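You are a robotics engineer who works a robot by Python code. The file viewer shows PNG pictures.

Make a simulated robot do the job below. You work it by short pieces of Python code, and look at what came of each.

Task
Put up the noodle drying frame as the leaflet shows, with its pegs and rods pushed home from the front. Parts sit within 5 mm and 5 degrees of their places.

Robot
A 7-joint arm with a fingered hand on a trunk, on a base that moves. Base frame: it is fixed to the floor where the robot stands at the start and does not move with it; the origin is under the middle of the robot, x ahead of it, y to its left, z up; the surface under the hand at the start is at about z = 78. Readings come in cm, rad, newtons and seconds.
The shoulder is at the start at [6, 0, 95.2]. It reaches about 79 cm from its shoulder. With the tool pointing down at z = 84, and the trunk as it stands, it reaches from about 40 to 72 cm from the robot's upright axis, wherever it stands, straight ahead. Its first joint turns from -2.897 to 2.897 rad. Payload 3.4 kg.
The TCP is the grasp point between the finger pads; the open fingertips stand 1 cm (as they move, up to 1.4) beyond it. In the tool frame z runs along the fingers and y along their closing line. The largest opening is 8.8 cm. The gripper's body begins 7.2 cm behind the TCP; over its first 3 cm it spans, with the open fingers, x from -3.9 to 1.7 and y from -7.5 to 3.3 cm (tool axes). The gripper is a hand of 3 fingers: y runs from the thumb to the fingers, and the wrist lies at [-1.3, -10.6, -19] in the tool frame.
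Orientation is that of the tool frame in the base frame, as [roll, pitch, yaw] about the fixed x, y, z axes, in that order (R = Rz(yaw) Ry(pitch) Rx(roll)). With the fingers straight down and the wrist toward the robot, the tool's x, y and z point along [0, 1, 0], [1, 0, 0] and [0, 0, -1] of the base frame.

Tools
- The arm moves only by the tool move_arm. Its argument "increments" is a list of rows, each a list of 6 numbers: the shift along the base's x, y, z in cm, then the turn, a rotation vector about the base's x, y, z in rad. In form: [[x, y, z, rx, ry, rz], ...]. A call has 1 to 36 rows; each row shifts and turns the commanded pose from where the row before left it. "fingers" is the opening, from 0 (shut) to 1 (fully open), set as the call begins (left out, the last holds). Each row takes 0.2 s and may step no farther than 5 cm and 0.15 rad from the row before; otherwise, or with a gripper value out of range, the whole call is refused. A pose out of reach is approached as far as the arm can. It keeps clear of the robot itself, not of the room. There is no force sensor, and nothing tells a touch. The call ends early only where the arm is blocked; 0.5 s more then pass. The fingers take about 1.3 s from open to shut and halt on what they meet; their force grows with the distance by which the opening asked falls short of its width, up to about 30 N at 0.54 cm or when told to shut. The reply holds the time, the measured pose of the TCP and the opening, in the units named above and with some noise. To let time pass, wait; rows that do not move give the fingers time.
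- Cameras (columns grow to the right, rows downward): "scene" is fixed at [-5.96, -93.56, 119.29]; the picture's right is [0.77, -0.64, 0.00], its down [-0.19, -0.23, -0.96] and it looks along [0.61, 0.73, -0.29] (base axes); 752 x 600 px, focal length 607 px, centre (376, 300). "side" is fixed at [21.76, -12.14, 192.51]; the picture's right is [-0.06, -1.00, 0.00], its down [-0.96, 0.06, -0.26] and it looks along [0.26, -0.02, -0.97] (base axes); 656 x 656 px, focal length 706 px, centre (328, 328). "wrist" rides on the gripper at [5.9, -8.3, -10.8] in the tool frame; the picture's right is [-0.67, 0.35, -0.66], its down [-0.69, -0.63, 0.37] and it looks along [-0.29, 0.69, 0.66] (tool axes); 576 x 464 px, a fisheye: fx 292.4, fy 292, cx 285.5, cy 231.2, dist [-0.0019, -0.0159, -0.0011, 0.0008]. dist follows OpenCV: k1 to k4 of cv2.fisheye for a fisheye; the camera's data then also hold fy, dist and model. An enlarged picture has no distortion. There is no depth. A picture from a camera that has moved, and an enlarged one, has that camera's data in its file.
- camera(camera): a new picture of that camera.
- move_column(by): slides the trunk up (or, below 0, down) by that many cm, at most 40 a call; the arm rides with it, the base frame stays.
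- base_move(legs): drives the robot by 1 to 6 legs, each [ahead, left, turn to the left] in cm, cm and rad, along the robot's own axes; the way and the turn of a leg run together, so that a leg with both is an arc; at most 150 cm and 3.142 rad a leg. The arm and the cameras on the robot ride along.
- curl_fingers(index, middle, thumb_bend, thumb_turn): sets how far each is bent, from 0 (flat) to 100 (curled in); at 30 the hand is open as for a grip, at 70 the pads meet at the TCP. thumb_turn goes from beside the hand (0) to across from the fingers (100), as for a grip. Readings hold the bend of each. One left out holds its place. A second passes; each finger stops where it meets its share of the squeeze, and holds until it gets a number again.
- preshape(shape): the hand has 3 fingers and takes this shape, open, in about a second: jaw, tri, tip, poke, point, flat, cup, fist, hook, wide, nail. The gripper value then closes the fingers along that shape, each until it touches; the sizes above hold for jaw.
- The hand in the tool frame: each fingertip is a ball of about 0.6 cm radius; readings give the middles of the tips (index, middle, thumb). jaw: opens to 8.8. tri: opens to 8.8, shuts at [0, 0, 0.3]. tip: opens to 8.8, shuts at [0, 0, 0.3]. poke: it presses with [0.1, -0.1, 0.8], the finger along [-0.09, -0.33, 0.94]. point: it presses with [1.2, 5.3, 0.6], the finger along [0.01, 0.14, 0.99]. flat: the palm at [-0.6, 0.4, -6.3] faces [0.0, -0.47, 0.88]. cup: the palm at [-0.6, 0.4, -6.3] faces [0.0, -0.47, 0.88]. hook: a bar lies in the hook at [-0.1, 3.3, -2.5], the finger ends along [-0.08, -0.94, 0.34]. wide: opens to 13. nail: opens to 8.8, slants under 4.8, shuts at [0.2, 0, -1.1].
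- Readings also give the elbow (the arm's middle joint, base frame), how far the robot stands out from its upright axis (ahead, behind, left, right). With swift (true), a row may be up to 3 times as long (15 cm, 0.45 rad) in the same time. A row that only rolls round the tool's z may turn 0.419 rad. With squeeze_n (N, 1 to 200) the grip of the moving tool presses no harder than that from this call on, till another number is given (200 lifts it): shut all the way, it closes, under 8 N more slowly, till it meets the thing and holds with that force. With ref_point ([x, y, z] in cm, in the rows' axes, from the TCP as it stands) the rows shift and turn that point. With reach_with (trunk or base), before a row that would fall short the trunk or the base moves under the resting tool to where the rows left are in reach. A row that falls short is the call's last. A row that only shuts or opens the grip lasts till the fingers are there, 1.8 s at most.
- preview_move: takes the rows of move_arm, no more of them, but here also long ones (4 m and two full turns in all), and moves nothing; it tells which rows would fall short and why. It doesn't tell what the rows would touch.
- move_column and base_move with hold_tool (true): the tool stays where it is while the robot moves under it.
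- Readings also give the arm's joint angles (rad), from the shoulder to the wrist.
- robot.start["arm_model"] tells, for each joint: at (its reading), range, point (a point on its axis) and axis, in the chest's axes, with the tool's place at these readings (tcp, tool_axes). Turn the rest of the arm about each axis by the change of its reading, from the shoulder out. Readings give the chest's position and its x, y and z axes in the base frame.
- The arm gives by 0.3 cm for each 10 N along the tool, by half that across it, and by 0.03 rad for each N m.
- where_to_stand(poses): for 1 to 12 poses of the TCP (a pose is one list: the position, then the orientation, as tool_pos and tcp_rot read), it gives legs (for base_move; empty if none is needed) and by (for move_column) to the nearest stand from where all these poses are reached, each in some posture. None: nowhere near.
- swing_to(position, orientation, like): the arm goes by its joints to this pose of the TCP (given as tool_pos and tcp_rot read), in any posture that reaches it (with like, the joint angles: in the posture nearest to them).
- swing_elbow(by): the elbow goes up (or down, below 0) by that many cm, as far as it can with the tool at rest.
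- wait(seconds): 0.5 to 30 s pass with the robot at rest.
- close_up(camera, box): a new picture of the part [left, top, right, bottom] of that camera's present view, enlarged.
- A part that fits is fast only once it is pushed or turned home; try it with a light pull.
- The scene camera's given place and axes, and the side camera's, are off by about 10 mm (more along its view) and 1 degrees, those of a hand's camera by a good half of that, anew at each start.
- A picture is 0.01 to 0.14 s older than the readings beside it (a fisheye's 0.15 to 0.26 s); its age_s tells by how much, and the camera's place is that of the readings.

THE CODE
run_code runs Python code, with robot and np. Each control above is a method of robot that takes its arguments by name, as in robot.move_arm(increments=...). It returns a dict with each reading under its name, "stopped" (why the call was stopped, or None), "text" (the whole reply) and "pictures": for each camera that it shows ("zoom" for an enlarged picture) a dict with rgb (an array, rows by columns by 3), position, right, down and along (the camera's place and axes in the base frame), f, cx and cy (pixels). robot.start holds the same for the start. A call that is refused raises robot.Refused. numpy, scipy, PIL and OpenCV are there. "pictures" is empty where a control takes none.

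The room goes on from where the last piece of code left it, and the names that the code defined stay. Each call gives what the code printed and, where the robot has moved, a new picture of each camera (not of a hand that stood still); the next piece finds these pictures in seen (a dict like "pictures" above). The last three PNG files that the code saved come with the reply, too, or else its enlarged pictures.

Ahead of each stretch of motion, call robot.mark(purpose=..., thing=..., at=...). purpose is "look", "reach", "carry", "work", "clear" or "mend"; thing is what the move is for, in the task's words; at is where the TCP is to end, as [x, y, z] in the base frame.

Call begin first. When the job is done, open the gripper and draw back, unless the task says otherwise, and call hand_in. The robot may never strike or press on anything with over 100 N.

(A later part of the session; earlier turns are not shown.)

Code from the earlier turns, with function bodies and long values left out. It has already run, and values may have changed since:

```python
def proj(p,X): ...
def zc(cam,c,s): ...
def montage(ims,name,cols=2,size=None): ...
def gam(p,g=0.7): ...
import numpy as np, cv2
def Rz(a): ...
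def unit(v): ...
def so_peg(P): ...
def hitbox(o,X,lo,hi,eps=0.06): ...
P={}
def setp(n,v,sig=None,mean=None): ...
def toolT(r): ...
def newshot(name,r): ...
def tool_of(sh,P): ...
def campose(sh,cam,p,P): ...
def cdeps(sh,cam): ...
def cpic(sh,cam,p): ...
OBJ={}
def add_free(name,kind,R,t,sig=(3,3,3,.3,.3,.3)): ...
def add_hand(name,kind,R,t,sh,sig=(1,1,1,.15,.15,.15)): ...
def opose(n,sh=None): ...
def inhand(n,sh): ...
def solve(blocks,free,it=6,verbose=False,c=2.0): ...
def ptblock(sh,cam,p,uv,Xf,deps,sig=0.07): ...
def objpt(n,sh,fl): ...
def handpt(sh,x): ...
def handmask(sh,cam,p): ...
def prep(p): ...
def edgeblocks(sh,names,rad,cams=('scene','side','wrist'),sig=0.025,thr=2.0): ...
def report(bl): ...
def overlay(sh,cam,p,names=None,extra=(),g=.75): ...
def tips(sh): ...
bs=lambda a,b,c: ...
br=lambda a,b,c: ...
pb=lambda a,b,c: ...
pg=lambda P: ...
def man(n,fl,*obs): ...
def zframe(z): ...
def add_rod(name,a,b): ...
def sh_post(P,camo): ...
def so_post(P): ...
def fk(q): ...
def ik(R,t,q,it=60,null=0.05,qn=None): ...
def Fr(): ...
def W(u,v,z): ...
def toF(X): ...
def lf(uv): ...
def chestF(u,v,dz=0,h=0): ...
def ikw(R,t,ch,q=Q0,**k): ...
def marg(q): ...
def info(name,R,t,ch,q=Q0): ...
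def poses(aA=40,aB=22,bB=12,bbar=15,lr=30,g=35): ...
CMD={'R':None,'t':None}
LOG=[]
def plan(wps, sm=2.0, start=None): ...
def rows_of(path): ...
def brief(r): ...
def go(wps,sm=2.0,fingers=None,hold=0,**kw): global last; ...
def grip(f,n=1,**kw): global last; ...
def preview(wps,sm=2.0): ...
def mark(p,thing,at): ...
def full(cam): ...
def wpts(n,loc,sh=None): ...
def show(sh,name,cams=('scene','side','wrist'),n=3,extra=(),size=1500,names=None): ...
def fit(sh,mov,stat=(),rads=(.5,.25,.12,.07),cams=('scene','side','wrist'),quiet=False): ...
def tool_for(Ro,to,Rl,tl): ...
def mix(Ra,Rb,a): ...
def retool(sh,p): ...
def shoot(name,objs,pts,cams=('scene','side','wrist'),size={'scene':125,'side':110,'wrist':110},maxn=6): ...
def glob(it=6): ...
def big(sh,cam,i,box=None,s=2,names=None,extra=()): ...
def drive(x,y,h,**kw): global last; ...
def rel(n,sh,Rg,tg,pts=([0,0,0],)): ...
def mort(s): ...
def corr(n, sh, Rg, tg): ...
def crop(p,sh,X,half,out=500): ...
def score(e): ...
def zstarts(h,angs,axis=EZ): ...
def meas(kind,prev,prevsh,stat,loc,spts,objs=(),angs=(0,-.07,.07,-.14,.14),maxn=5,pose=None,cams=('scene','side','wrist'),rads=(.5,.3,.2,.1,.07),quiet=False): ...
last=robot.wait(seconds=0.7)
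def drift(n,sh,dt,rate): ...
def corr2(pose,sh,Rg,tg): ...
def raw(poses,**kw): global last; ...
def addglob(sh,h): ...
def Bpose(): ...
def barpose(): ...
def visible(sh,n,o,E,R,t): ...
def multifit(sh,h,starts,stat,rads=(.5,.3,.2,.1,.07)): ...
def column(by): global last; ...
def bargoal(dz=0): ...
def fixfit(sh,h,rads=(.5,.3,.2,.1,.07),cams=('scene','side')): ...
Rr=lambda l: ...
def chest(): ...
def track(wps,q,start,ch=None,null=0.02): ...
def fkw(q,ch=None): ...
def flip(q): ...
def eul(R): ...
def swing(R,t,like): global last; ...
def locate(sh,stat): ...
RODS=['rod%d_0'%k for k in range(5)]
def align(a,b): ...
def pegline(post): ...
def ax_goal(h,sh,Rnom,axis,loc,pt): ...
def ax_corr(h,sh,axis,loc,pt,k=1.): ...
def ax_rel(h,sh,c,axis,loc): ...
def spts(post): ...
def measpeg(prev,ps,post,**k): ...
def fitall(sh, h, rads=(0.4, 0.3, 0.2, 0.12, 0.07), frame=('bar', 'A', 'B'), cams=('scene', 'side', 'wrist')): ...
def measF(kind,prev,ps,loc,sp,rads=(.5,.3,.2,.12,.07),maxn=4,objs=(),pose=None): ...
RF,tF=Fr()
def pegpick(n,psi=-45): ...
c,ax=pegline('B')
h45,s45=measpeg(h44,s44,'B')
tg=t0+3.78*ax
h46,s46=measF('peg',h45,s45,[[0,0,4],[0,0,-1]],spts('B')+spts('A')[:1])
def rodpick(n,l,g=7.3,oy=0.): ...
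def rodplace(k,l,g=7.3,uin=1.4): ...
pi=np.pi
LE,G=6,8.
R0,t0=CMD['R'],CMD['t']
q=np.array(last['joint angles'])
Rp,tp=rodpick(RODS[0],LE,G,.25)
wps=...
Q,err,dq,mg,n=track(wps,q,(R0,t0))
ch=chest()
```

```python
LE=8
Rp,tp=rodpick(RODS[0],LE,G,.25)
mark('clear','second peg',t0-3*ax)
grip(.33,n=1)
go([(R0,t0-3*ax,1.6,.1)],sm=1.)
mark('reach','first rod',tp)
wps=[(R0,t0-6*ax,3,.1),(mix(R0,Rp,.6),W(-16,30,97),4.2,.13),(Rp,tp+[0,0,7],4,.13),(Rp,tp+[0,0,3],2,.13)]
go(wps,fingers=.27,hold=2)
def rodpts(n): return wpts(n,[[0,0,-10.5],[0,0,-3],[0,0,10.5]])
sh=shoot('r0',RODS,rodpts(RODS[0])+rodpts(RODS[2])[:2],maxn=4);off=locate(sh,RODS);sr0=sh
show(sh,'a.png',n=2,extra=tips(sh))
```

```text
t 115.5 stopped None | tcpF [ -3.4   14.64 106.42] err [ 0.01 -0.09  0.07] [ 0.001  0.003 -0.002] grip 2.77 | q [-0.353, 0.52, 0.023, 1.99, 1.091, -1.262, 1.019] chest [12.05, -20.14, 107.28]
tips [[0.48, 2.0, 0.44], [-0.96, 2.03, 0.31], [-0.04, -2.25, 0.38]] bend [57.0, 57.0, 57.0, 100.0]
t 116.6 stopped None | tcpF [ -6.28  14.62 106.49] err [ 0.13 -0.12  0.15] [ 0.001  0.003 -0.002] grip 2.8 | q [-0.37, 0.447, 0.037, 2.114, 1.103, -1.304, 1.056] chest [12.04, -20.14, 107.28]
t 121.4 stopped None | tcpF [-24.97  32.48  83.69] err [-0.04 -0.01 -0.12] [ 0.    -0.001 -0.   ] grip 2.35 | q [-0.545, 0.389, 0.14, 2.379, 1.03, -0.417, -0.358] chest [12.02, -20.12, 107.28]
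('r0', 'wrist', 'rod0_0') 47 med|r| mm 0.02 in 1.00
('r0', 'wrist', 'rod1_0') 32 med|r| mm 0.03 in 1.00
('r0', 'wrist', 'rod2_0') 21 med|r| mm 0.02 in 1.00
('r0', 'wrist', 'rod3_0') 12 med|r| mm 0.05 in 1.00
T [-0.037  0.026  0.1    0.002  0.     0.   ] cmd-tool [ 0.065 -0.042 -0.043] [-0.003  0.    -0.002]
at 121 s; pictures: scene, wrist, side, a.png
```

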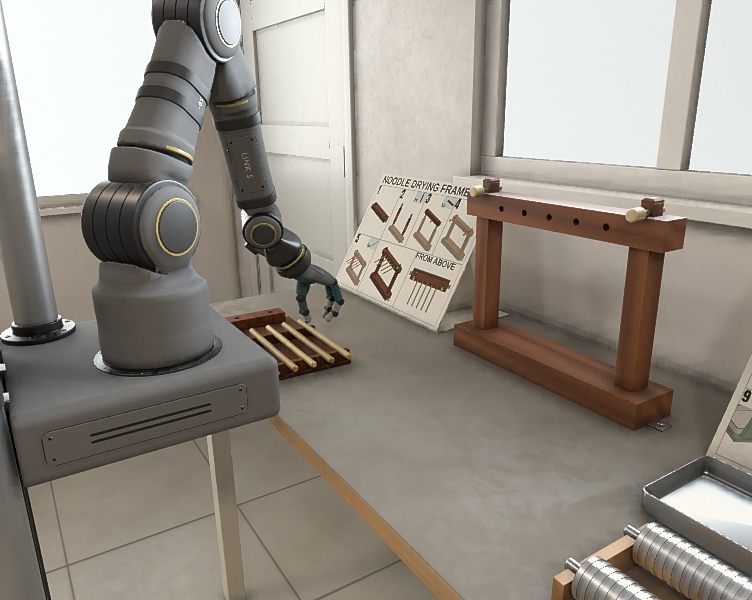

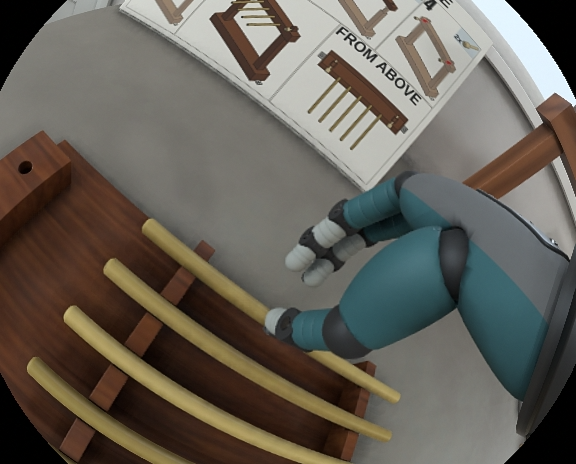

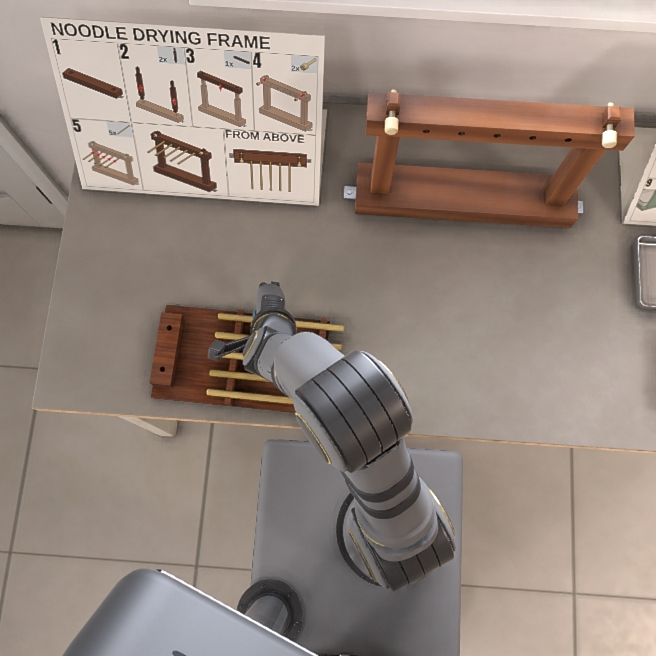

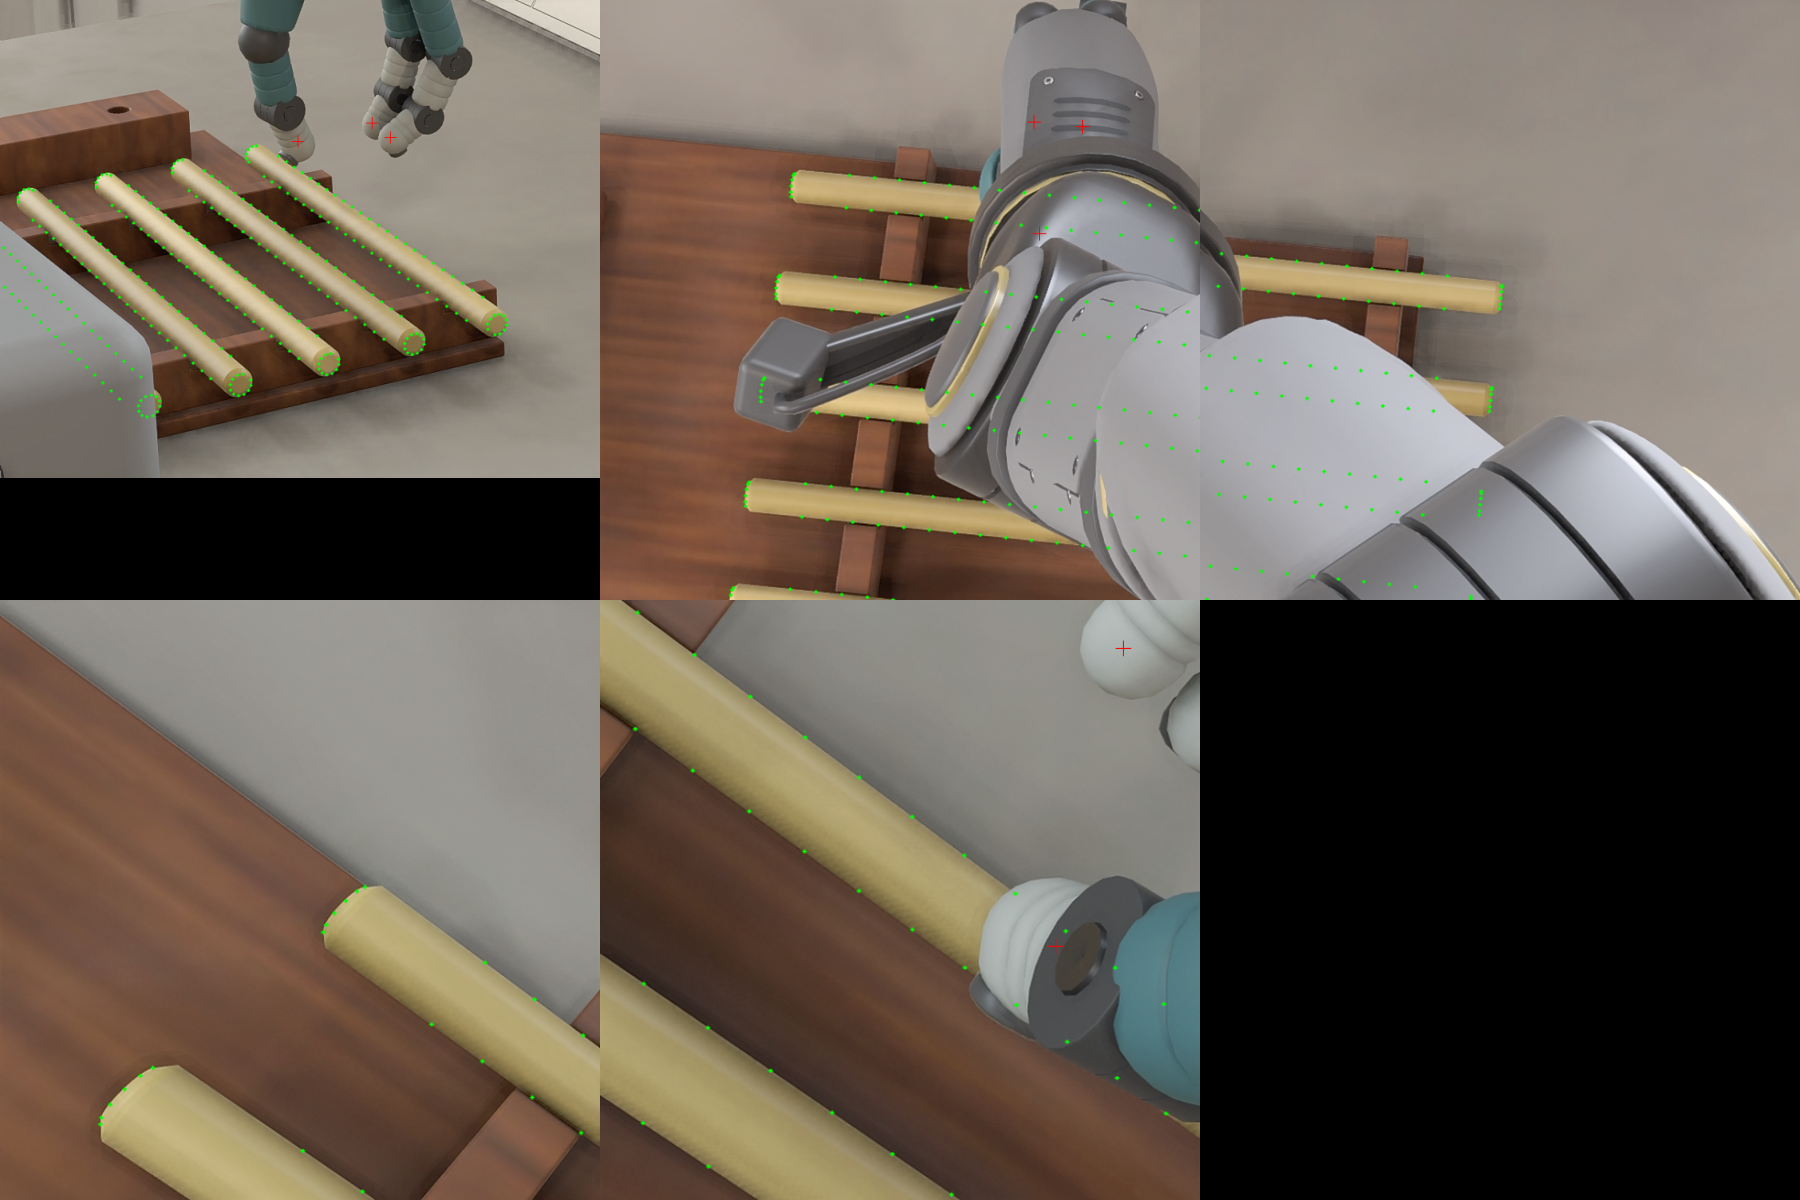

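```python
print(last['fingertips'])
def rodpick(n,l,g=8.,oy=.15):
    R,t=opose(n);a=-R[:,2];a=unit(a*[1,1,0]);RF=Fr()[0]
    Rk=align(RF[:,1],a)@RF@Rz(pi/2)@Rr(l);p=t-R[:,2]*(10.5-g)
    return Rk,p-Rk@[0,-oy,.3]
Rp,tp=rodpick(RODS[0],LE,G)
go([(Rp,tp+off+[0,0,1.2],1.2,.1),(Rp,tp+off,.7,.1)],sm=1.,fingers=.21,hold=1)
grip(0,n=2,squeeze_n=15)
RL=[[0,0,-10.5],[0,0,-5],[0,0,10.5]]
hr,sr=meas('rod',RODS[0],None,RODS[1:],RL,[],angs=(0,),rads=(.3,.2,.12,.07),maxn=3)
Rl,tl=inhand(hr,sr);print(tl.round(3),Rl[:,2].round(3))
show(sr,'a.png',n=2,extra=tips(sr))
```

```text
[[0.54, 1.69, 0.31], [-0.9, 1.74, 0.29], [-0.04, -1.7, 0.17]]
t 122.7 stopped None | tcpF [-24.86  32.65  80.69] err [ 0.12  0.16 -0.03] [ 0.    -0.001 -0.   ] grip 1.75 | q [-0.511, 0.52, 0.173, 2.349, 0.88, -0.496, -0.216] chest [12.03, -20.12, 107.28]
t 124.1 stopped None | tcpF [-24.87  32.65  80.69] err [ 0.11  0.16 -0.03] [ 0.    -0.001 -0.   ] grip 0.49 | q [-0.511, 0.52, 0.173, 2.349, 0.878, -0.496, -0.216] chest [12.02, -20.12, 107.28]
tips [[0.65, 0.64, 0.3], [-0.91, 0.63, 0.3], [0.02, -1.13, 0.23]] bend [70.0, 70.0, 66.0, 100.0]
('45', 'scene', 'rodh45') 52 med|r| mm 0.09 in 0.96
('45', 'side', 'rodh45') 40 med|r| mm 0.16 in 0.97
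('45', 'wrist', 'rodh45') 44 med|r| mm 0.03 in 1.00
('45', 'wrist', 'rod1_0') 26 med|r| mm 0.09 in 1.00
('45', 'wrist', 'rod2_0') 8 med|r| mm 0.05 in 1.00
score 123 T [ 0.025 -0.033 -0.06   0.004 -0.002 -0.   ]
[-2.623 -0.179 -0.32 ] [-0.992 -0.004 -0.127]
at 124 s; pictures: scene, wrist, side, a.png
```

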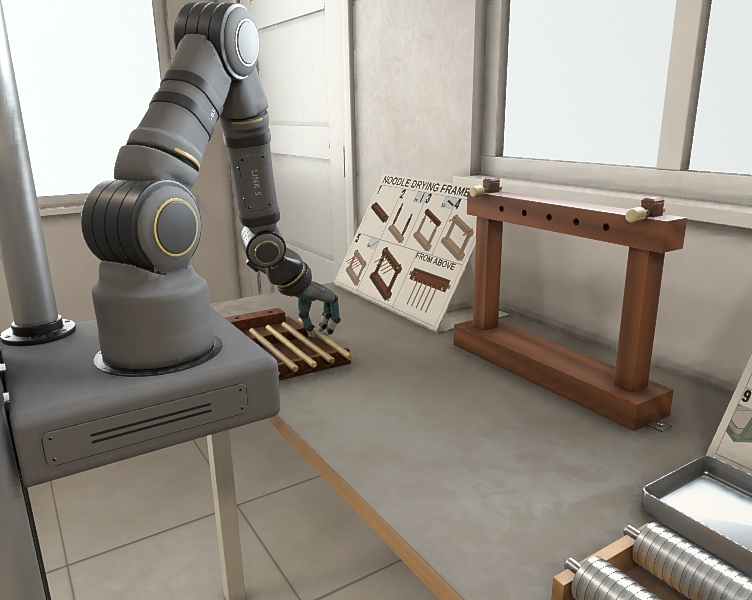

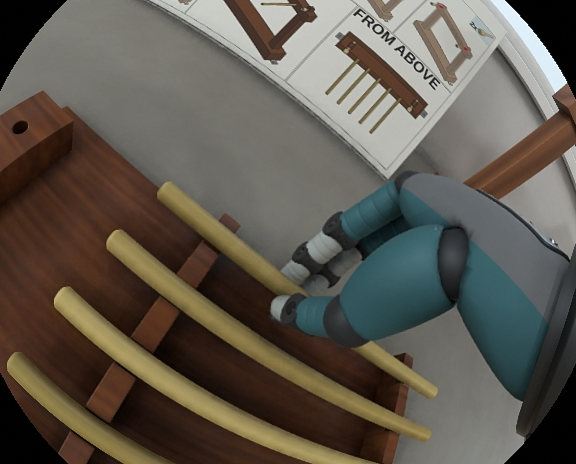

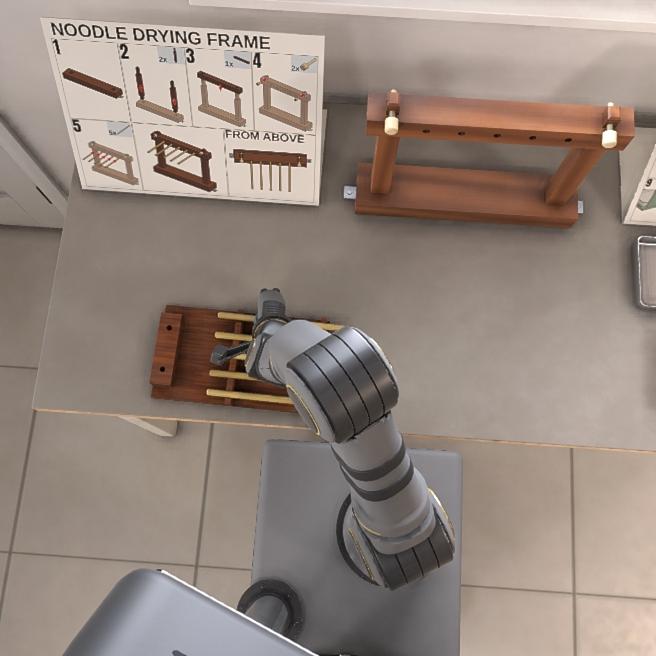

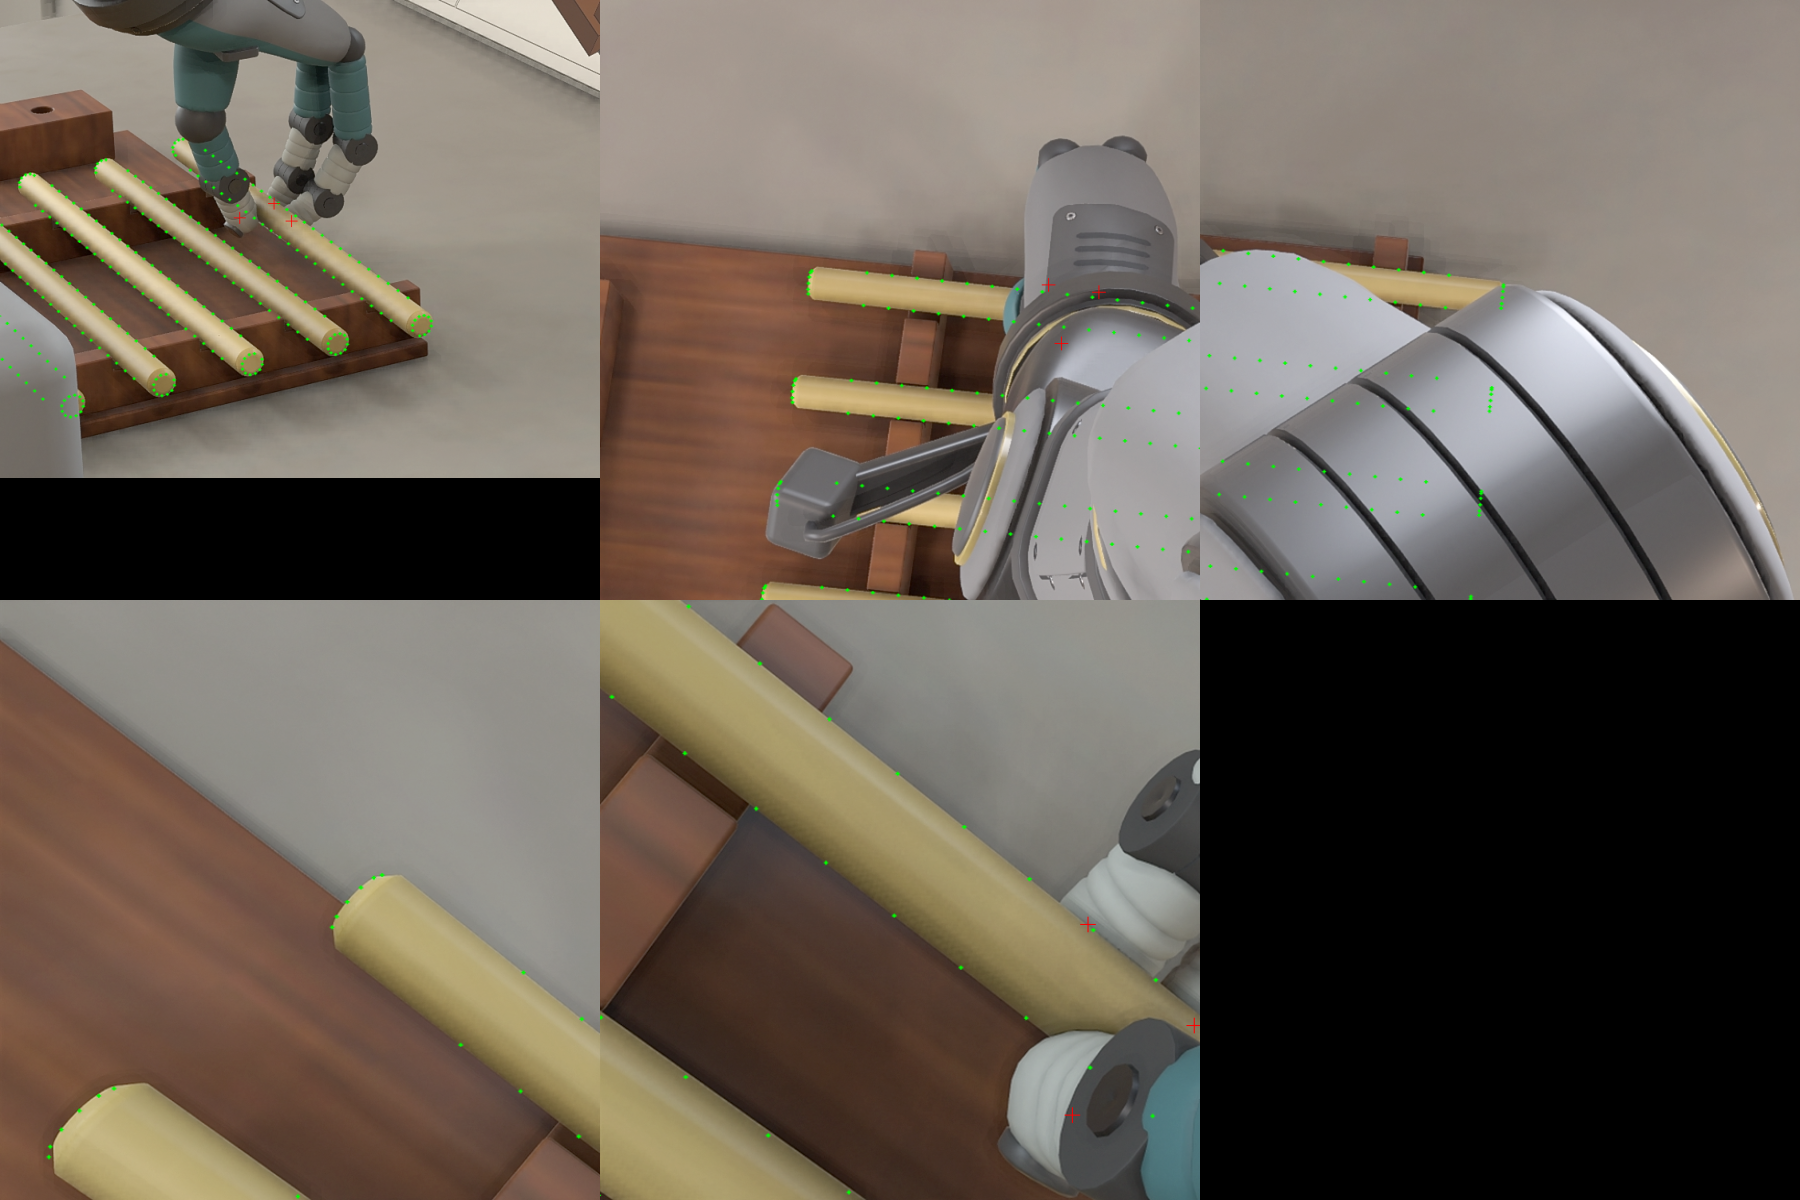

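```python
import time
def rodin(h,s):
    Rl,tl=inhand(h,s);a=Rl[:,2];p=tl-a*tl[0]/a[0];print('rod at x=0',p.round(3),'axis',a.round(3),'front end',(tl-10.5*a).round(3));return p,a
rodin(hr,sr)
time.sleep(2)
hr2,sr2=meas('rod',hr,sr,RODS[1:],RL,[],angs=(0,),rads=(.3,.2,.12,.07),maxn=3,quiet=True);rodin(hr2,sr2)
print(sr2['full']['wrist'].keys(), sr2['full']['wrist'].get('age_s'))
p=zc('scene',proj(cpic(sr2,'scene',sr2['full']['scene']),np.array([CMD['t']]))[0],45)
p2=zc('wrist',(300,290),90)
montage([gam(p),gam(p2)],'a.png',cols=2,size=800)
```

```text
rod at x=0 [ 0.    -0.168  0.016] axis [-0.992 -0.004 -0.127] front end [ 7.792 -0.138  1.014]
score 124 T [ 0.027 -0.029 -0.056  0.004 -0.002 -0.   ]
in-hand change [-0.001  0.002  0.004] [ 0.011 -0.     0.002]
rod at x=0 [ 0.    -0.166  0.021] axis [-0.992 -0.004 -0.127] front end [ 7.79  -0.132  1.021]
dict_keys(['position', 'right', 'down', 'along', 'f', 'cx', 'cy', 'fy', 'dist', 'model', 'age_s', 'rgb', '_R']) 0.241
at 124 s; pictures: a.png
```

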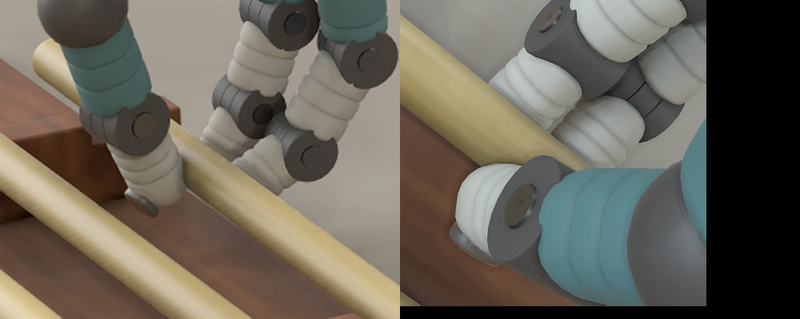

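```python
print(P['dbar'])
FE=[0,0,-10.5]
def holeline(k,b='bar'):
    R,t=opose(b);return t+R@[-2.2,5*k,2.03],R[:,0]
def carrywps(h,s,k,gap,dv=0.):
    c,ax=holeline(k);Rg,tg=ax_goal(h,s,RF@Rr(LE),-ax,FE,c-gap*ax);tg=tg+dv*RF[:,1]
    R0,t0=CMD['R'],CMD['t'];f0=toF(t0);fg=toF(tg)
    via=W(.5*(f0[0]+fg[0])-1,max(23.,.5*(f0[1]+fg[1])),96)
    return [(R0,t0+[0,0,1.5],1.,.13),(R0,t0+[0,0,4.5],2.8,.13),(mix(R0,Rg,.65),via,4.,.13),(Rg,tg-2*ax+2*RF[:,1],4.,.13),(Rg,tg,1.5,.13)],c,ax
def checkpath(wps,h=None,s=None):
    st=(CMD['R'],CMD['t']);Q,err,dq,mg,n=track(wps,np.array(last['joint angles']),st);print('ik err',round(err,4),'dq',round(dq,2),'marg',round(mg,2),n,Q[-1].round(2))
    ch=chest();pa=plan(wps,2,st);print('d',np.round([np.linalg.norm(t+R@[-1.3,-10.6,-19]-ch[1]-ch[0]@[6.06,0,0]) for R,t in pa],0))
    if h:
        Rl,tl=inhand(h,s)
        for R,t in pa[::2]: print([toF(t+R@(tl+z*Rl[:,2])).round(1).tolist() for z in(-10.5,10.5)])
    return err<.01 and dq<.3
wps,c,ax=carrywps(hr2,sr2,-2,2.5,7.8)
ok=checkpath(wps,hr2,sr2)
```

```text
[ 4.397 37.003  4.002  2.256  1.899  5.002  2.028  0.505]
ik err 0.0 dq 0.25 marg 0.39 22 [-0.06  0.3  -0.17  1.67  2.48 -1.09 -1.34]
d [29. 29. 28. 28. 28. 28. 29. 29. 30. 31. 33. 34. 35. 35. 36. 37. 38. 40. 41. 43. 43. 44.]
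[[-24.8, 40.3, 80.8], [-25.6, 19.3, 80.5]]
[[-24.8, 40.3, 81.9], [-25.6, 19.3, 81.6]]
[[-24.0, 39.7, 85.6], [-26.1, 18.8, 85.3]]
[[-21.0, 37.1, 88.5], [-27.9, 17.3, 88.3]]
[[-17.9, 33.9, 91.2], [-29.5, 16.4, 91.0]]
[[-15.0, 30.2, 93.9], [-30.6, 16.2, 93.8]]
[[-12.5, 25.0, 96.6], [-30.9, 14.9, 96.5]]
[[-10.4, 16.9, 99.0], [-30.2, 9.9, 99.0]]
[[-8.4, 8.4, 101.5], [-29.1, 4.8, 101.4]]
[[-6.6, 0.8, 103.6], [-27.6, 0.2, 103.6]]
[[-4.9, -2.0, 104.0], [-25.9, -2.1, 104.0]]
at 124 s; pictures: none, as the robot has not moved
```

```python
def holeline(k,b='bar'):
    R,t=opose(b);return t+R@[-2.198,5.002*k,2.028],R[:,0]
wps,c,ax=carrywps(hr2,sr2,-2,3.,7.8)
mark('carry','first rod',rodplace(-2,LE,G)[1])
go(wps)
x0,y0,h0=last['robot x, y, heading'];d=-7.8*RF[:,1]
drive(x0+d[0],y0+d[1],h0)
print(toF(CMD['t']))
def holepts(k): return [holeline(k)[0]]+[holeline(k)[0]+d*RF[:,1] for d in(4,)]
def measrod(h,s,k,**kw):
    h2,s2=measF('rod',h,s,[FE,[0,0,-5],[0,0,10.5]],holepts(k),**kw);rodin(h2,s2)
    c,ax=holeline(k,'bar@'+s2['name']);R,t=opose(h2,s2);d=RF.T@(t-10.5*R[:,2]-c);a=RF.T@(-R[:,2]-ax)
    print('FRONT END rel hole (u,v,z)',d.round(3),'axis err (v,z)',a[1:].round(3));return h2,s2
hr3,sr3=measrod(hr2,sr2,-2)
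show(sr3,'a.png',n=2,extra=tips(sr3))
```

```text
t 128.8 stopped None | tcpF [-13.04  -2.5  104.09] err [-0.05 -0.02  0.1 ] [ 0.002  0.003 -0.002] grip 0.0 | q [-0.147, 0.283, -0.272, 1.686, 2.506, -1.077, -1.361] chest [12.04, -20.17, 107.33]
leg [-0.023 -7.8  ] 0.0
time_s: 130.0
tool_pos: [58.9, -48.03, 103.9]
tcp_rot: [-3.141, -0.127, -0.12]
grip_width: 0.0
shape: jaw
bend: [72.0, 71.0, 69.0, 100.0]
fingertips: [[0.19, -0.06, 0.13], [-0.91, 0.29, 0.34], [-0.45, -0.31, -0.08]]
joint angles: [-0.147, 0.281, -0.272, 1.688, 2.505, -1.075, -1.36]
elbow: [27.54, -29.48, 131.3]
trunk travel left (down, up): [-54.6, 4.4]
robot x, y, heading: [11.14, -28.06, -0.124]
stands out: [55.9, 26.4, 27.8, 27.0]
chest position: [10.97, -28.01, 107.21]
chest axes: [[0.9922, -0.1247, 0.0002], [0.1247, 0.9922, -0.0014], [-0.0001, 0.0014, 1.0]]
[-12.978 -10.176 103.9  ]
bar shift L [ 0.05  0.03 -0.01] R [-0.01  0.03 -0.  ] rot [-0.     0.001 -0.002]
rodh47 in bar frame: origin [-16.068 -10.142   2.359] axis [-1.    -0.003 -0.006]
score 305 T [ 0.1   -0.49  -0.121  0.    -0.001 -0.003]
in hand [-3.029 -0.439 -0.714] [-0.993 -0.    -0.121]
rod at x=0 [ 0.    -0.438 -0.346] axis [-0.993 -0.    -0.121] front end [ 7.394 -0.437  0.553]
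FRONT END rel hole (u,v,z) [-3.37  -0.112  0.394] axis err (v,z) [0.003 0.006]
at 130 s; pictures: scene, wrist, side, a.png
```

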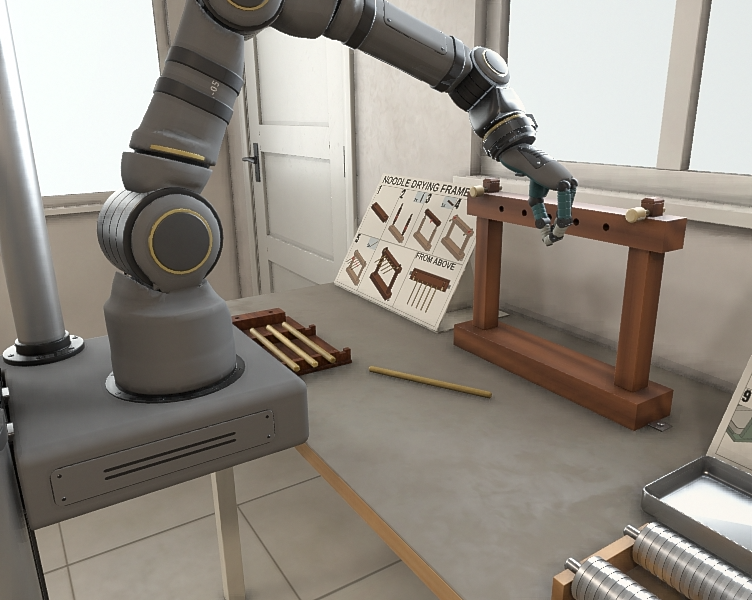

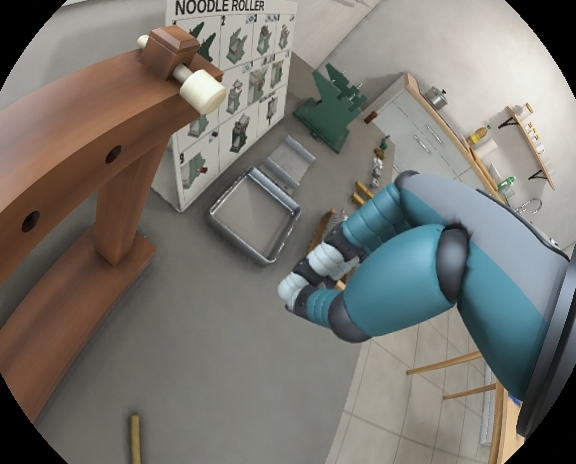

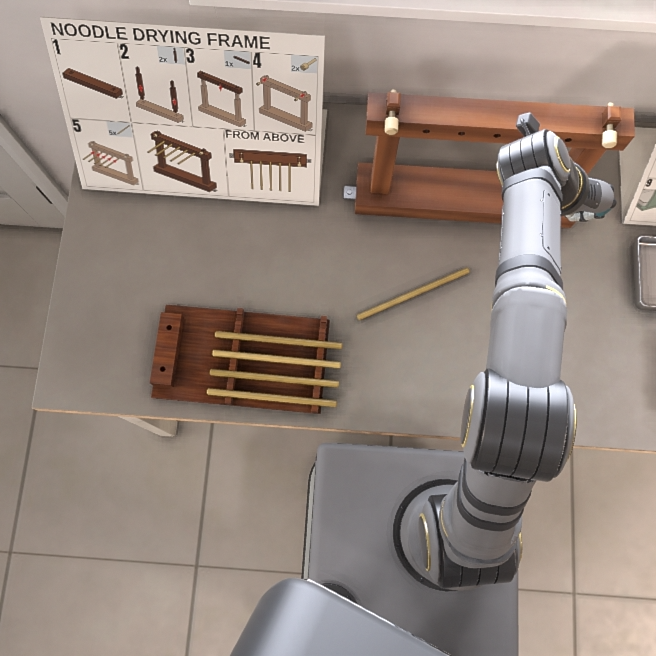

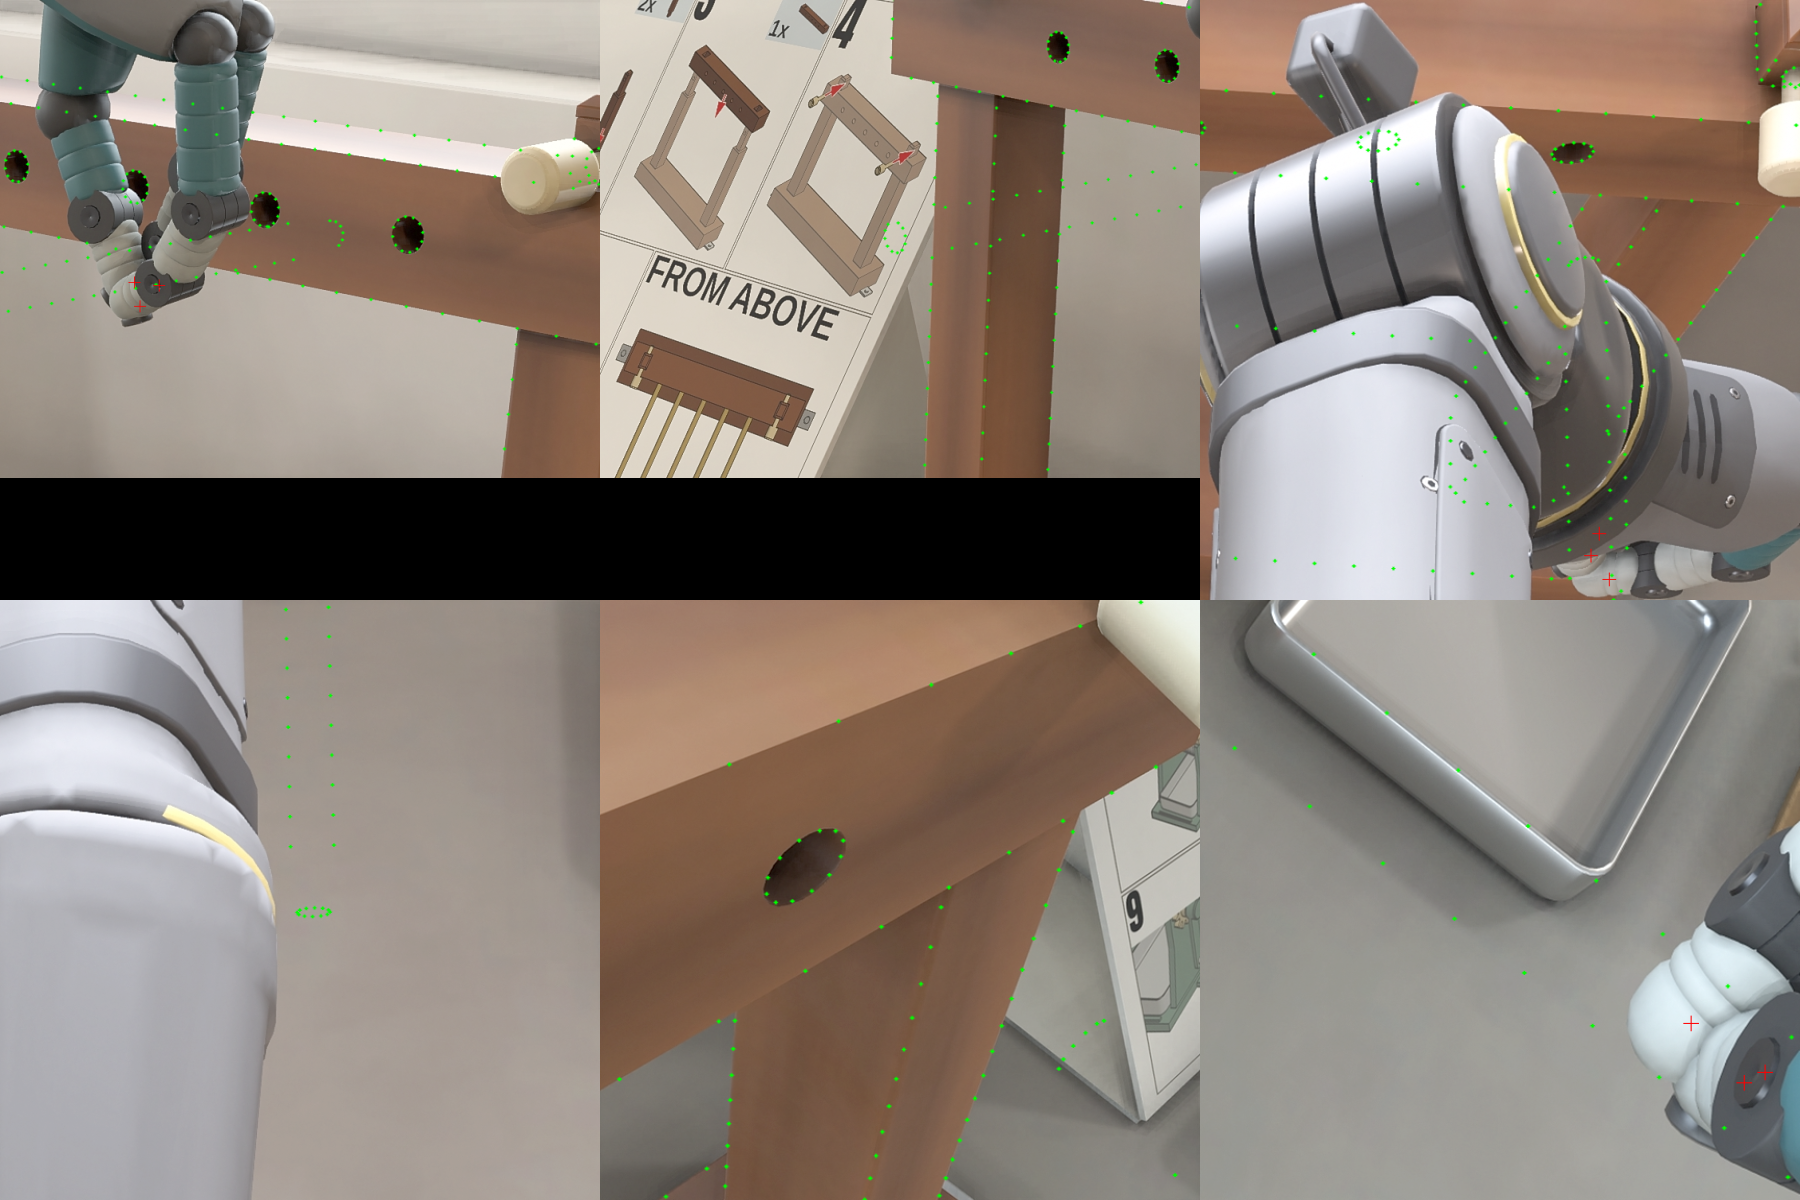

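```python
for n in OBJ:
    if n.startswith(('posth','barh','pegh','rodh')):
        print(n,np.round(P[n],3))
for l in LOG:
    print(l['time_s'],l.get('grip_width'),l.get('bend'),l.get('fingertips'),np.round(toF(np.array(l['tool_pos'])),1))
```

```text
gh30 [-0.309  0.123  1.297  0.055  0.054 -0.012]
pegh31 [ 0.103 -0.064  1.242 -0.018 -0.016  0.013]
pegh32 [ 0.207 -0.139  1.073 -0.006 -0.018 -0.029]
pegh33 [ 0.143 -0.011  1.259  0.009 -0.023  0.045]
pegh34 [ 0.191 -0.032  1.247  0.002  0.021 -0.043]
pegh35 [ 0.195 -0.037  1.21  -0.002 -0.005  0.038]
pegh36 [ 0.181 -0.012  1.35   0.03   0.027  0.01 ]
pegh37 [ 0.212 -0.066  1.175 -0.001 -0.014 -0.044]
pegh38 [ 0.202 -0.061  1.17   0.008  0.019 -0.049]
pegh39 [ 0.195 -0.052  1.101  0.011 -0.044  0.057]
pegh40 [ 0.188 -0.035  1.22  -0.028  0.005 -0.029]
pegh41 [-0.011 -0.241  1.223 -0.     0.036  0.034]
pegh42 [-0.004 -0.206  1.171 -0.016 -0.047 -0.025]
pegh43 [ 0.005 -0.222  1.145 -0.001 -0.001 -0.047]
pegh44 [-0.004 -0.177  1.195  0.002 -0.    -0.032]
rodh45 [-2.623 -0.179 -0.32  -0.006  0.011  0.004]
rodh46 [-2.624 -0.177 -0.316  0.011 -0.     0.002]
rodh47 [-3.029 -0.439 -0.714 -0.009  0.007 -0.005]
3.1 5.75 [43.0, 44.0, 45.0, 99.0] [[0.51, 3.6, 0.39], [-0.84, 3.48, 0.33], [0.06, -3.61, 0.23]] [-36.5  -0.4  84.6]
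4.7 5.75 [43.0, 44.0, 45.0, 99.0] [[0.51, 3.6, 0.39], [-0.84, 3.48, 0.33], [0.06, -3.61, 0.23]] [-36.5   1.1  79.9]
6.6 2.75 [60.0, 60.0, 55.0, 100.0] [[0.44, 1.73, 0.37], [-0.89, 1.84, 0.3], [-0.08, -2.3, 0.13]] [-36.6   1.1  79.8]
11.6 2.06 [60.0, 59.0, 60.0, 100.0] [[0.36, 1.74, 0.4], [-0.79, 1.81, 0.4], [-0.37, -2.34, 0.14]] [-12.9  12.3  99.8]
15.2 2.03 [60.0, 60.0, 55.0, 100.0] [[0.36, 1.74, 0.4], [-0.88, 1.76, 0.35], [0.14, -2.3, 0.14]] [  0.1 -14.6  96.7]
16.3 2.38 [60.0, 59.0, 59.0, 100.0] [[0.51, 1.74, 0.4], [-0.93, 1.79, 0.38], [-0.21, -2.4, 0.24]] [  0.1 -14.6  96.7]
18.3 2.51 [60.0, 60.0, 55.0, 100.0] [[0.62, 1.64, 0.24], [-1.01, 1.66, 0.32], [0.03, -2.34, 0.27]] [  0.3 -14.8  96.2]
19.2 2.57 [60.0, 60.0, 55.0, 100.0] [[0.62, 1.64, 0.24], [-1.01, 1.66, 0.32], [-0.09, -2.43, 0.18]] [  0.4 -14.6  95.6]
20.4 2.57 [60.0, 60.0, 55.0, 100.0] [[0.62, 1.64, 0.24], [-1.01, 1.66, 0.32], [0.02, -2.47, 0.2]] [  0.4 -14.7  94.9]
22.1 2.49 [60.0, 60.0, 57.0, 100.0] [[0.41, 1.68, 0.37], [-0.9, 1.73, 0.27], [-0.03, -2.42, 0.23]] [  0.2 -14.7  92.2]
23.5 5.34 [45.0, 46.0, 47.0, 100.0] [[0.46, 3.32, 0.42], [-0.89, 3.23, 0.31], [-0.03, -3.49, 0.21]] [  0.1 -14.9  92.1]
26.3 5.34 [46.0, 46.0, 46.0, 99.0] [[0.49, 3.18, 0.37], [-0.89, 3.23, 0.31], [0.08, -3.35, 0.14]] [ 9.  -3.4 84.3]
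27.9 5.34 [46.0, 46.0, 46.0, 99.0] [[0.49, 3.18, 0.37], [-0.89, 3.23, 0.31], [0.08, -3.35, 0.14]] [ 9.6 -3.9 79.9]
29.6 2.86 [60.0, 59.0, 55.0, 100.0] [[0.48, 1.69, 0.31], [-0.88, 1.81, 0.29], [-0.02, -2.51, 0.19]] [ 9.6 -3.9 79.9]
34.1 2.65 [60.0, 59.0, 55.0, 100.0] [[0.37, 1.71, 0.2], [-1.01, 1.79, 0.29], [-0.04, -2.53, 0.25]] [ 0.2 14.8 97.2]
35.1 2.65 [60.0, 59.0, 55.0, 100.0] [[0.37, 1.71, 0.2], [-1.01, 1.79, 0.29], [-0.04, -2.53, 0.25]] [ 0.1 14.8 96. ]
36.2 2.64 [60.0, 60.0, 55.0, 100.0] [[0.37, 1.71, 0.2], [-1.06, 1.75, 0.29], [-0.04, -2.53, 0.25]] [ 0.4 14.7 94.9]
37.9 2.59 [60.0, 60.0, 55.0, 100.0] [[0.57, 1.66, 0.43], [-0.86, 1.68, 0.28], [0.09, -2.54, 0.12]] [ 0.3 14.7 92.2]
39.1 6.49 [41.0, 42.0, 42.0, 99.0] [[0.58, 3.7, 0.44], [-0.89, 3.73, 0.34], [0.0, -3.91, 0.3]] [ 0.3 14.7 92.3]
43.6 6.36 [42.0, 41.0, 41.0, 99.0] [[0.47, 3.76, 0.33], [-0.88, 3.83, 0.41], [-0.05, -3.81, 0.34]] [-18.8  46.3  85.6]
46.0 6.36 [42.0, 41.0, 41.0, 99.0] [[0.47, 3.76, 0.33], [-0.88, 3.83, 0.41], [-0.05, -3.81, 0.34]] [-18.6  46.2  81.2]
47.7 3.76 [55.0, 54.0, 52.0, 100.0] [[0.46, 2.27, 0.27], [-1.01, 2.39, 0.3], [-0.01, -2.8, 0.29]] [-18.7  46.2  81.2]
55.3 3.59 [54.0, 54.0, 55.0, 100.0] [[0.46, 2.27, 0.27], [-0.96, 2.37, 0.39], [-0.01, -2.8, 0.29]] [  0.3   0.  112.6]
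56.3 3.57 [55.0, 54.0, 55.0, 100.0] [[0.46, 2.27, 0.27], [-0.96, 2.37, 0.39], [0.06, -2.83, 0.3]] [  0.1   0.2 112. ]
57.5 3.57 [55.0, 54.0, 55.0, 100.0] [[0.46, 2.27, 0.27], [-0.92, 2.31, 0.27], [0.06, -2.83, 0.3]] [ -0.1  -0.  110.5]
58.6 3.57 [55.0, 54.0, 55.0, 100.0] [[0.36, 2.32, 0.34], [-0.92, 2.31, 0.27], [0.06, -2.83, 0.3]] [  0.2  -0.1 110.5]
59.6 3.57 [55.0, 54.0, 55.0, 100.0] [[0.36, 2.32, 0.34], [-0.88, 2.27, 0.47], [0.06, -2.83, 0.3]] [  0.3  -0.  110.4]
61.3 3.57 [55.0, 54.0, 55.0, 100.0] [[0.36, 2.32, 0.34], [-0.88, 2.27, 0.47], [0.06, -2.83, 0.3]] [  0.1  -0.1 107.8]
63.0 3.58 [55.0, 54.0, 55.0, 100.0] [[0.36, 2.32, 0.34], [-0.88, 2.27, 0.47], [0.06, -2.83, 0.3]] [  0.1   0.  105.2]
64.2 5.36 [46.0, 46.0, 46.0, 99.0] [[0.55, 3.22, 0.35], [-0.87, 3.21, 0.36], [0.11, -3.47, 0.4]] [  0.1  -0.1 105.3]
67.3 5.35 [46.0, 46.0, 45.0, 100.0] [[0.55, 3.22, 0.35], [-0.96, 3.31, 0.41], [0.03, -3.35, 0.38]] [-14.3   8.1 112.2]
72.3 3.42 [55.0, 54.0, 55.0, 100.0] [[0.5, 2.3, 0.28], [-0.84, 2.41, 0.29], [0.06, -2.4, 0.34]] [-27.3  48.5  84.6]
74.2 1.23 [70.0, 64.0, 64.0, 100.0] [[0.59, 0.77, 0.23], [-0.93, 1.3, 0.3], [0.14, -1.08, 0.18]] [-27.2  48.3  84.6]
76.2 2.63 [59.0, 58.0, 58.0, 100.0] [[0.47, 1.89, 0.3], [-0.91, 1.92, 0.27], [0.04, -1.87, 0.23]] [-27.4  48.1  84.7]
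76.7 2.63 [59.0, 58.0, 58.0, 100.0] [[0.47, 1.89, 0.3], [-0.91, 1.92, 0.27], [0.04, -1.87, 0.23]] [-27.6  47.9  84.7]
78.1 1.21 [65.0, 69.0, 62.0, 100.0] [[0.5, 1.13, 0.37], [-0.91, 0.67, 0.32], [0.01, -1.39, 0.24]] [-27.6  47.9  84.7]
79.8 1.08 [66.0, 70.0, 63.0, 100.0] [[0.49, 1.12, 0.33], [-0.87, 0.58, 0.32], [0.01, -1.39, 0.24]] [-27.6  48.   88. ]
84.8 1.02 [66.0, 70.0, 63.0, 100.0] [[0.49, 1.12, 0.33], [-0.87, 0.58, 0.32], [-0.08, -1.39, 0.25]] [ -8.8 -15.1 106.4]
86.1 1.0 [66.0, 70.0, 63.0, 100.0] [[0.49, 1.12, 0.33], [-0.87, 0.58, 0.32], [0.02, -1.47, 0.2]] [ -7.2 -15.  106.3]
86.8 1.0 [66.0, 70.0, 63.0, 100.0] [[0.38, 1.07, 0.33], [-0.87, 0.58, 0.32], [0.02, -1.47, 0.2]] [ -7.2 -15.2 106.1]
87.8 1.0 [66.0, 70.0, 63.0, 100.0] [[0.38, 1.07, 0.33], [-0.87, 0.58, 0.32], [0.02, -1.47, 0.2]] [ -6.3 -15.  106.3]
90.1 1.01 [66.0, 70.0, 63.0, 100.0] [[0.38, 1.07, 0.33], [-0.87, 0.58, 0.32], [0.02, -1.47, 0.2]] [ -3.  -15.  106.3]
91.2 1.05 [66.0, 70.0, 62.0, 100.0] [[0.38, 1.07, 0.33], [-0.87, 0.58, 0.32], [0.02, -1.47, 0.2]] [ -3.8 -15.  106.2]
92.7 0.98 [66.0, 70.0, 63.0, 100.0] [[0.7, 1.09, 0.34], [-0.88, 0.45, 0.32], [-0.08, -1.34, 0.15]] [ -2.7 -15.2 106.3]
94.4 0.91 [65.0, 70.0, 63.0, 100.0] [[0.52, 1.05, 0.37], [-0.97, 0.59, 0.26], [0.04, -1.32, 0.2]] [ -3.7 -15.  106.3]
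95.7 0.81 [65.0, 69.0, 63.0, 100.0] [[0.52, 1.05, 0.37], [-0.97, 0.66, 0.4], [0.04, -1.32, 0.2]] [ -3.5 -15.1 106.4]
97.1 3.31 [54.0, 54.0, 55.0, 100.0] [[0.49, 2.31, 0.44], [-1.01, 2.43, 0.43], [-0.06, -2.49, 0.28]] [ -3.5 -15.  106.4]
98.1 3.35 [54.0, 54.0, 55.0, 100.0] [[0.49, 2.31, 0.44], [-1.01, 2.43, 0.43], [-0.06, -2.49, 0.28]] [ -8.5 -15.1 106.4]
103.0 3.35 [54.0, 54.0, 55.0, 100.0] [[0.49, 2.31, 0.44], [-1.01, 2.43, 0.43], [-0.06, -2.49, 0.28]] [-34.5  48.6  88.1]
104.2 3.35 [54.0, 54.0, 55.0, 100.0] [[0.49, 2.31, 0.44], [-1.01, 2.43, 0.43], [-0.06, -2.49, 0.28]] [-34.4  48.5  84.7]
105.8 0.9 [67.0, 69.0, 62.0, 100.0] [[0.52, 0.88, 0.38], [-0.89, 0.66, 0.3], [0.03, -1.57, 0.25]] [-34.4  48.5  84.7]
110.4 0.91 [68.0, 69.0, 62.0, 100.0] [[0.48, 0.85, 0.24], [-0.89, 0.66, 0.3], [-0.15, -1.46, 0.15]] [ -8.8  14.8 106.6]
112.0 0.93 [68.0, 70.0, 62.0, 100.0] [[0.48, 0.85, 0.24], [-0.89, 0.66, 0.3], [-0.04, -1.49, 0.31]] [ -7.2  14.8 106.4]
114.1 0.91 [68.0, 70.0, 62.0, 100.0] [[0.49, 0.94, 0.28], [-0.89, 0.66, 0.3], [-0.04, -1.49, 0.31]] [ -3.4  14.6 106.4]
115.5 2.77 [57.0, 57.0, 57.0, 100.0] [[0.48, 2.0, 0.44], [-0.96, 2.03, 0.31], [-0.04, -2.25, 0.38]] [ -3.4  14.6 106.4]
116.6 2.8 [57.0, 57.0, 58.0, 100.0] [[0.48, 2.0, 0.44], [-0.9, 2.06, 0.3], [-0.04, -2.25, 0.38]] [ -6.3  14.6 106.5]
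121.4 2.35 [60.0, 60.0, 60.0, 100.0] [[0.54, 1.69, 0.31], [-0.9, 1.74, 0.29], [-0.04, -1.7, 0.17]] [-25.   32.5  83.7]
122.7 1.75 [62.0, 61.0, 62.0, 100.0] [[0.61, 1.48, 0.33], [-0.85, 1.57, 0.37], [-0.01, -1.51, 0.22]] [-24.9  32.6  80.7]
124.1 0.49 [70.0, 70.0, 66.0, 100.0] [[0.65, 0.64, 0.3], [-0.91, 0.63, 0.3], [0.02, -1.13, 0.23]] [-24.9  32.6  80.7]
128.8 0.0 [72.0, 71.0, 69.0, 100.0] [[0.19, -0.06, 0.13], [-0.91, 0.29, 0.34], [-0.45, -0.31, -0.08]] [-13.   -2.5 104.1]
at 130 s; pictures: none, as the robot has not moved
```

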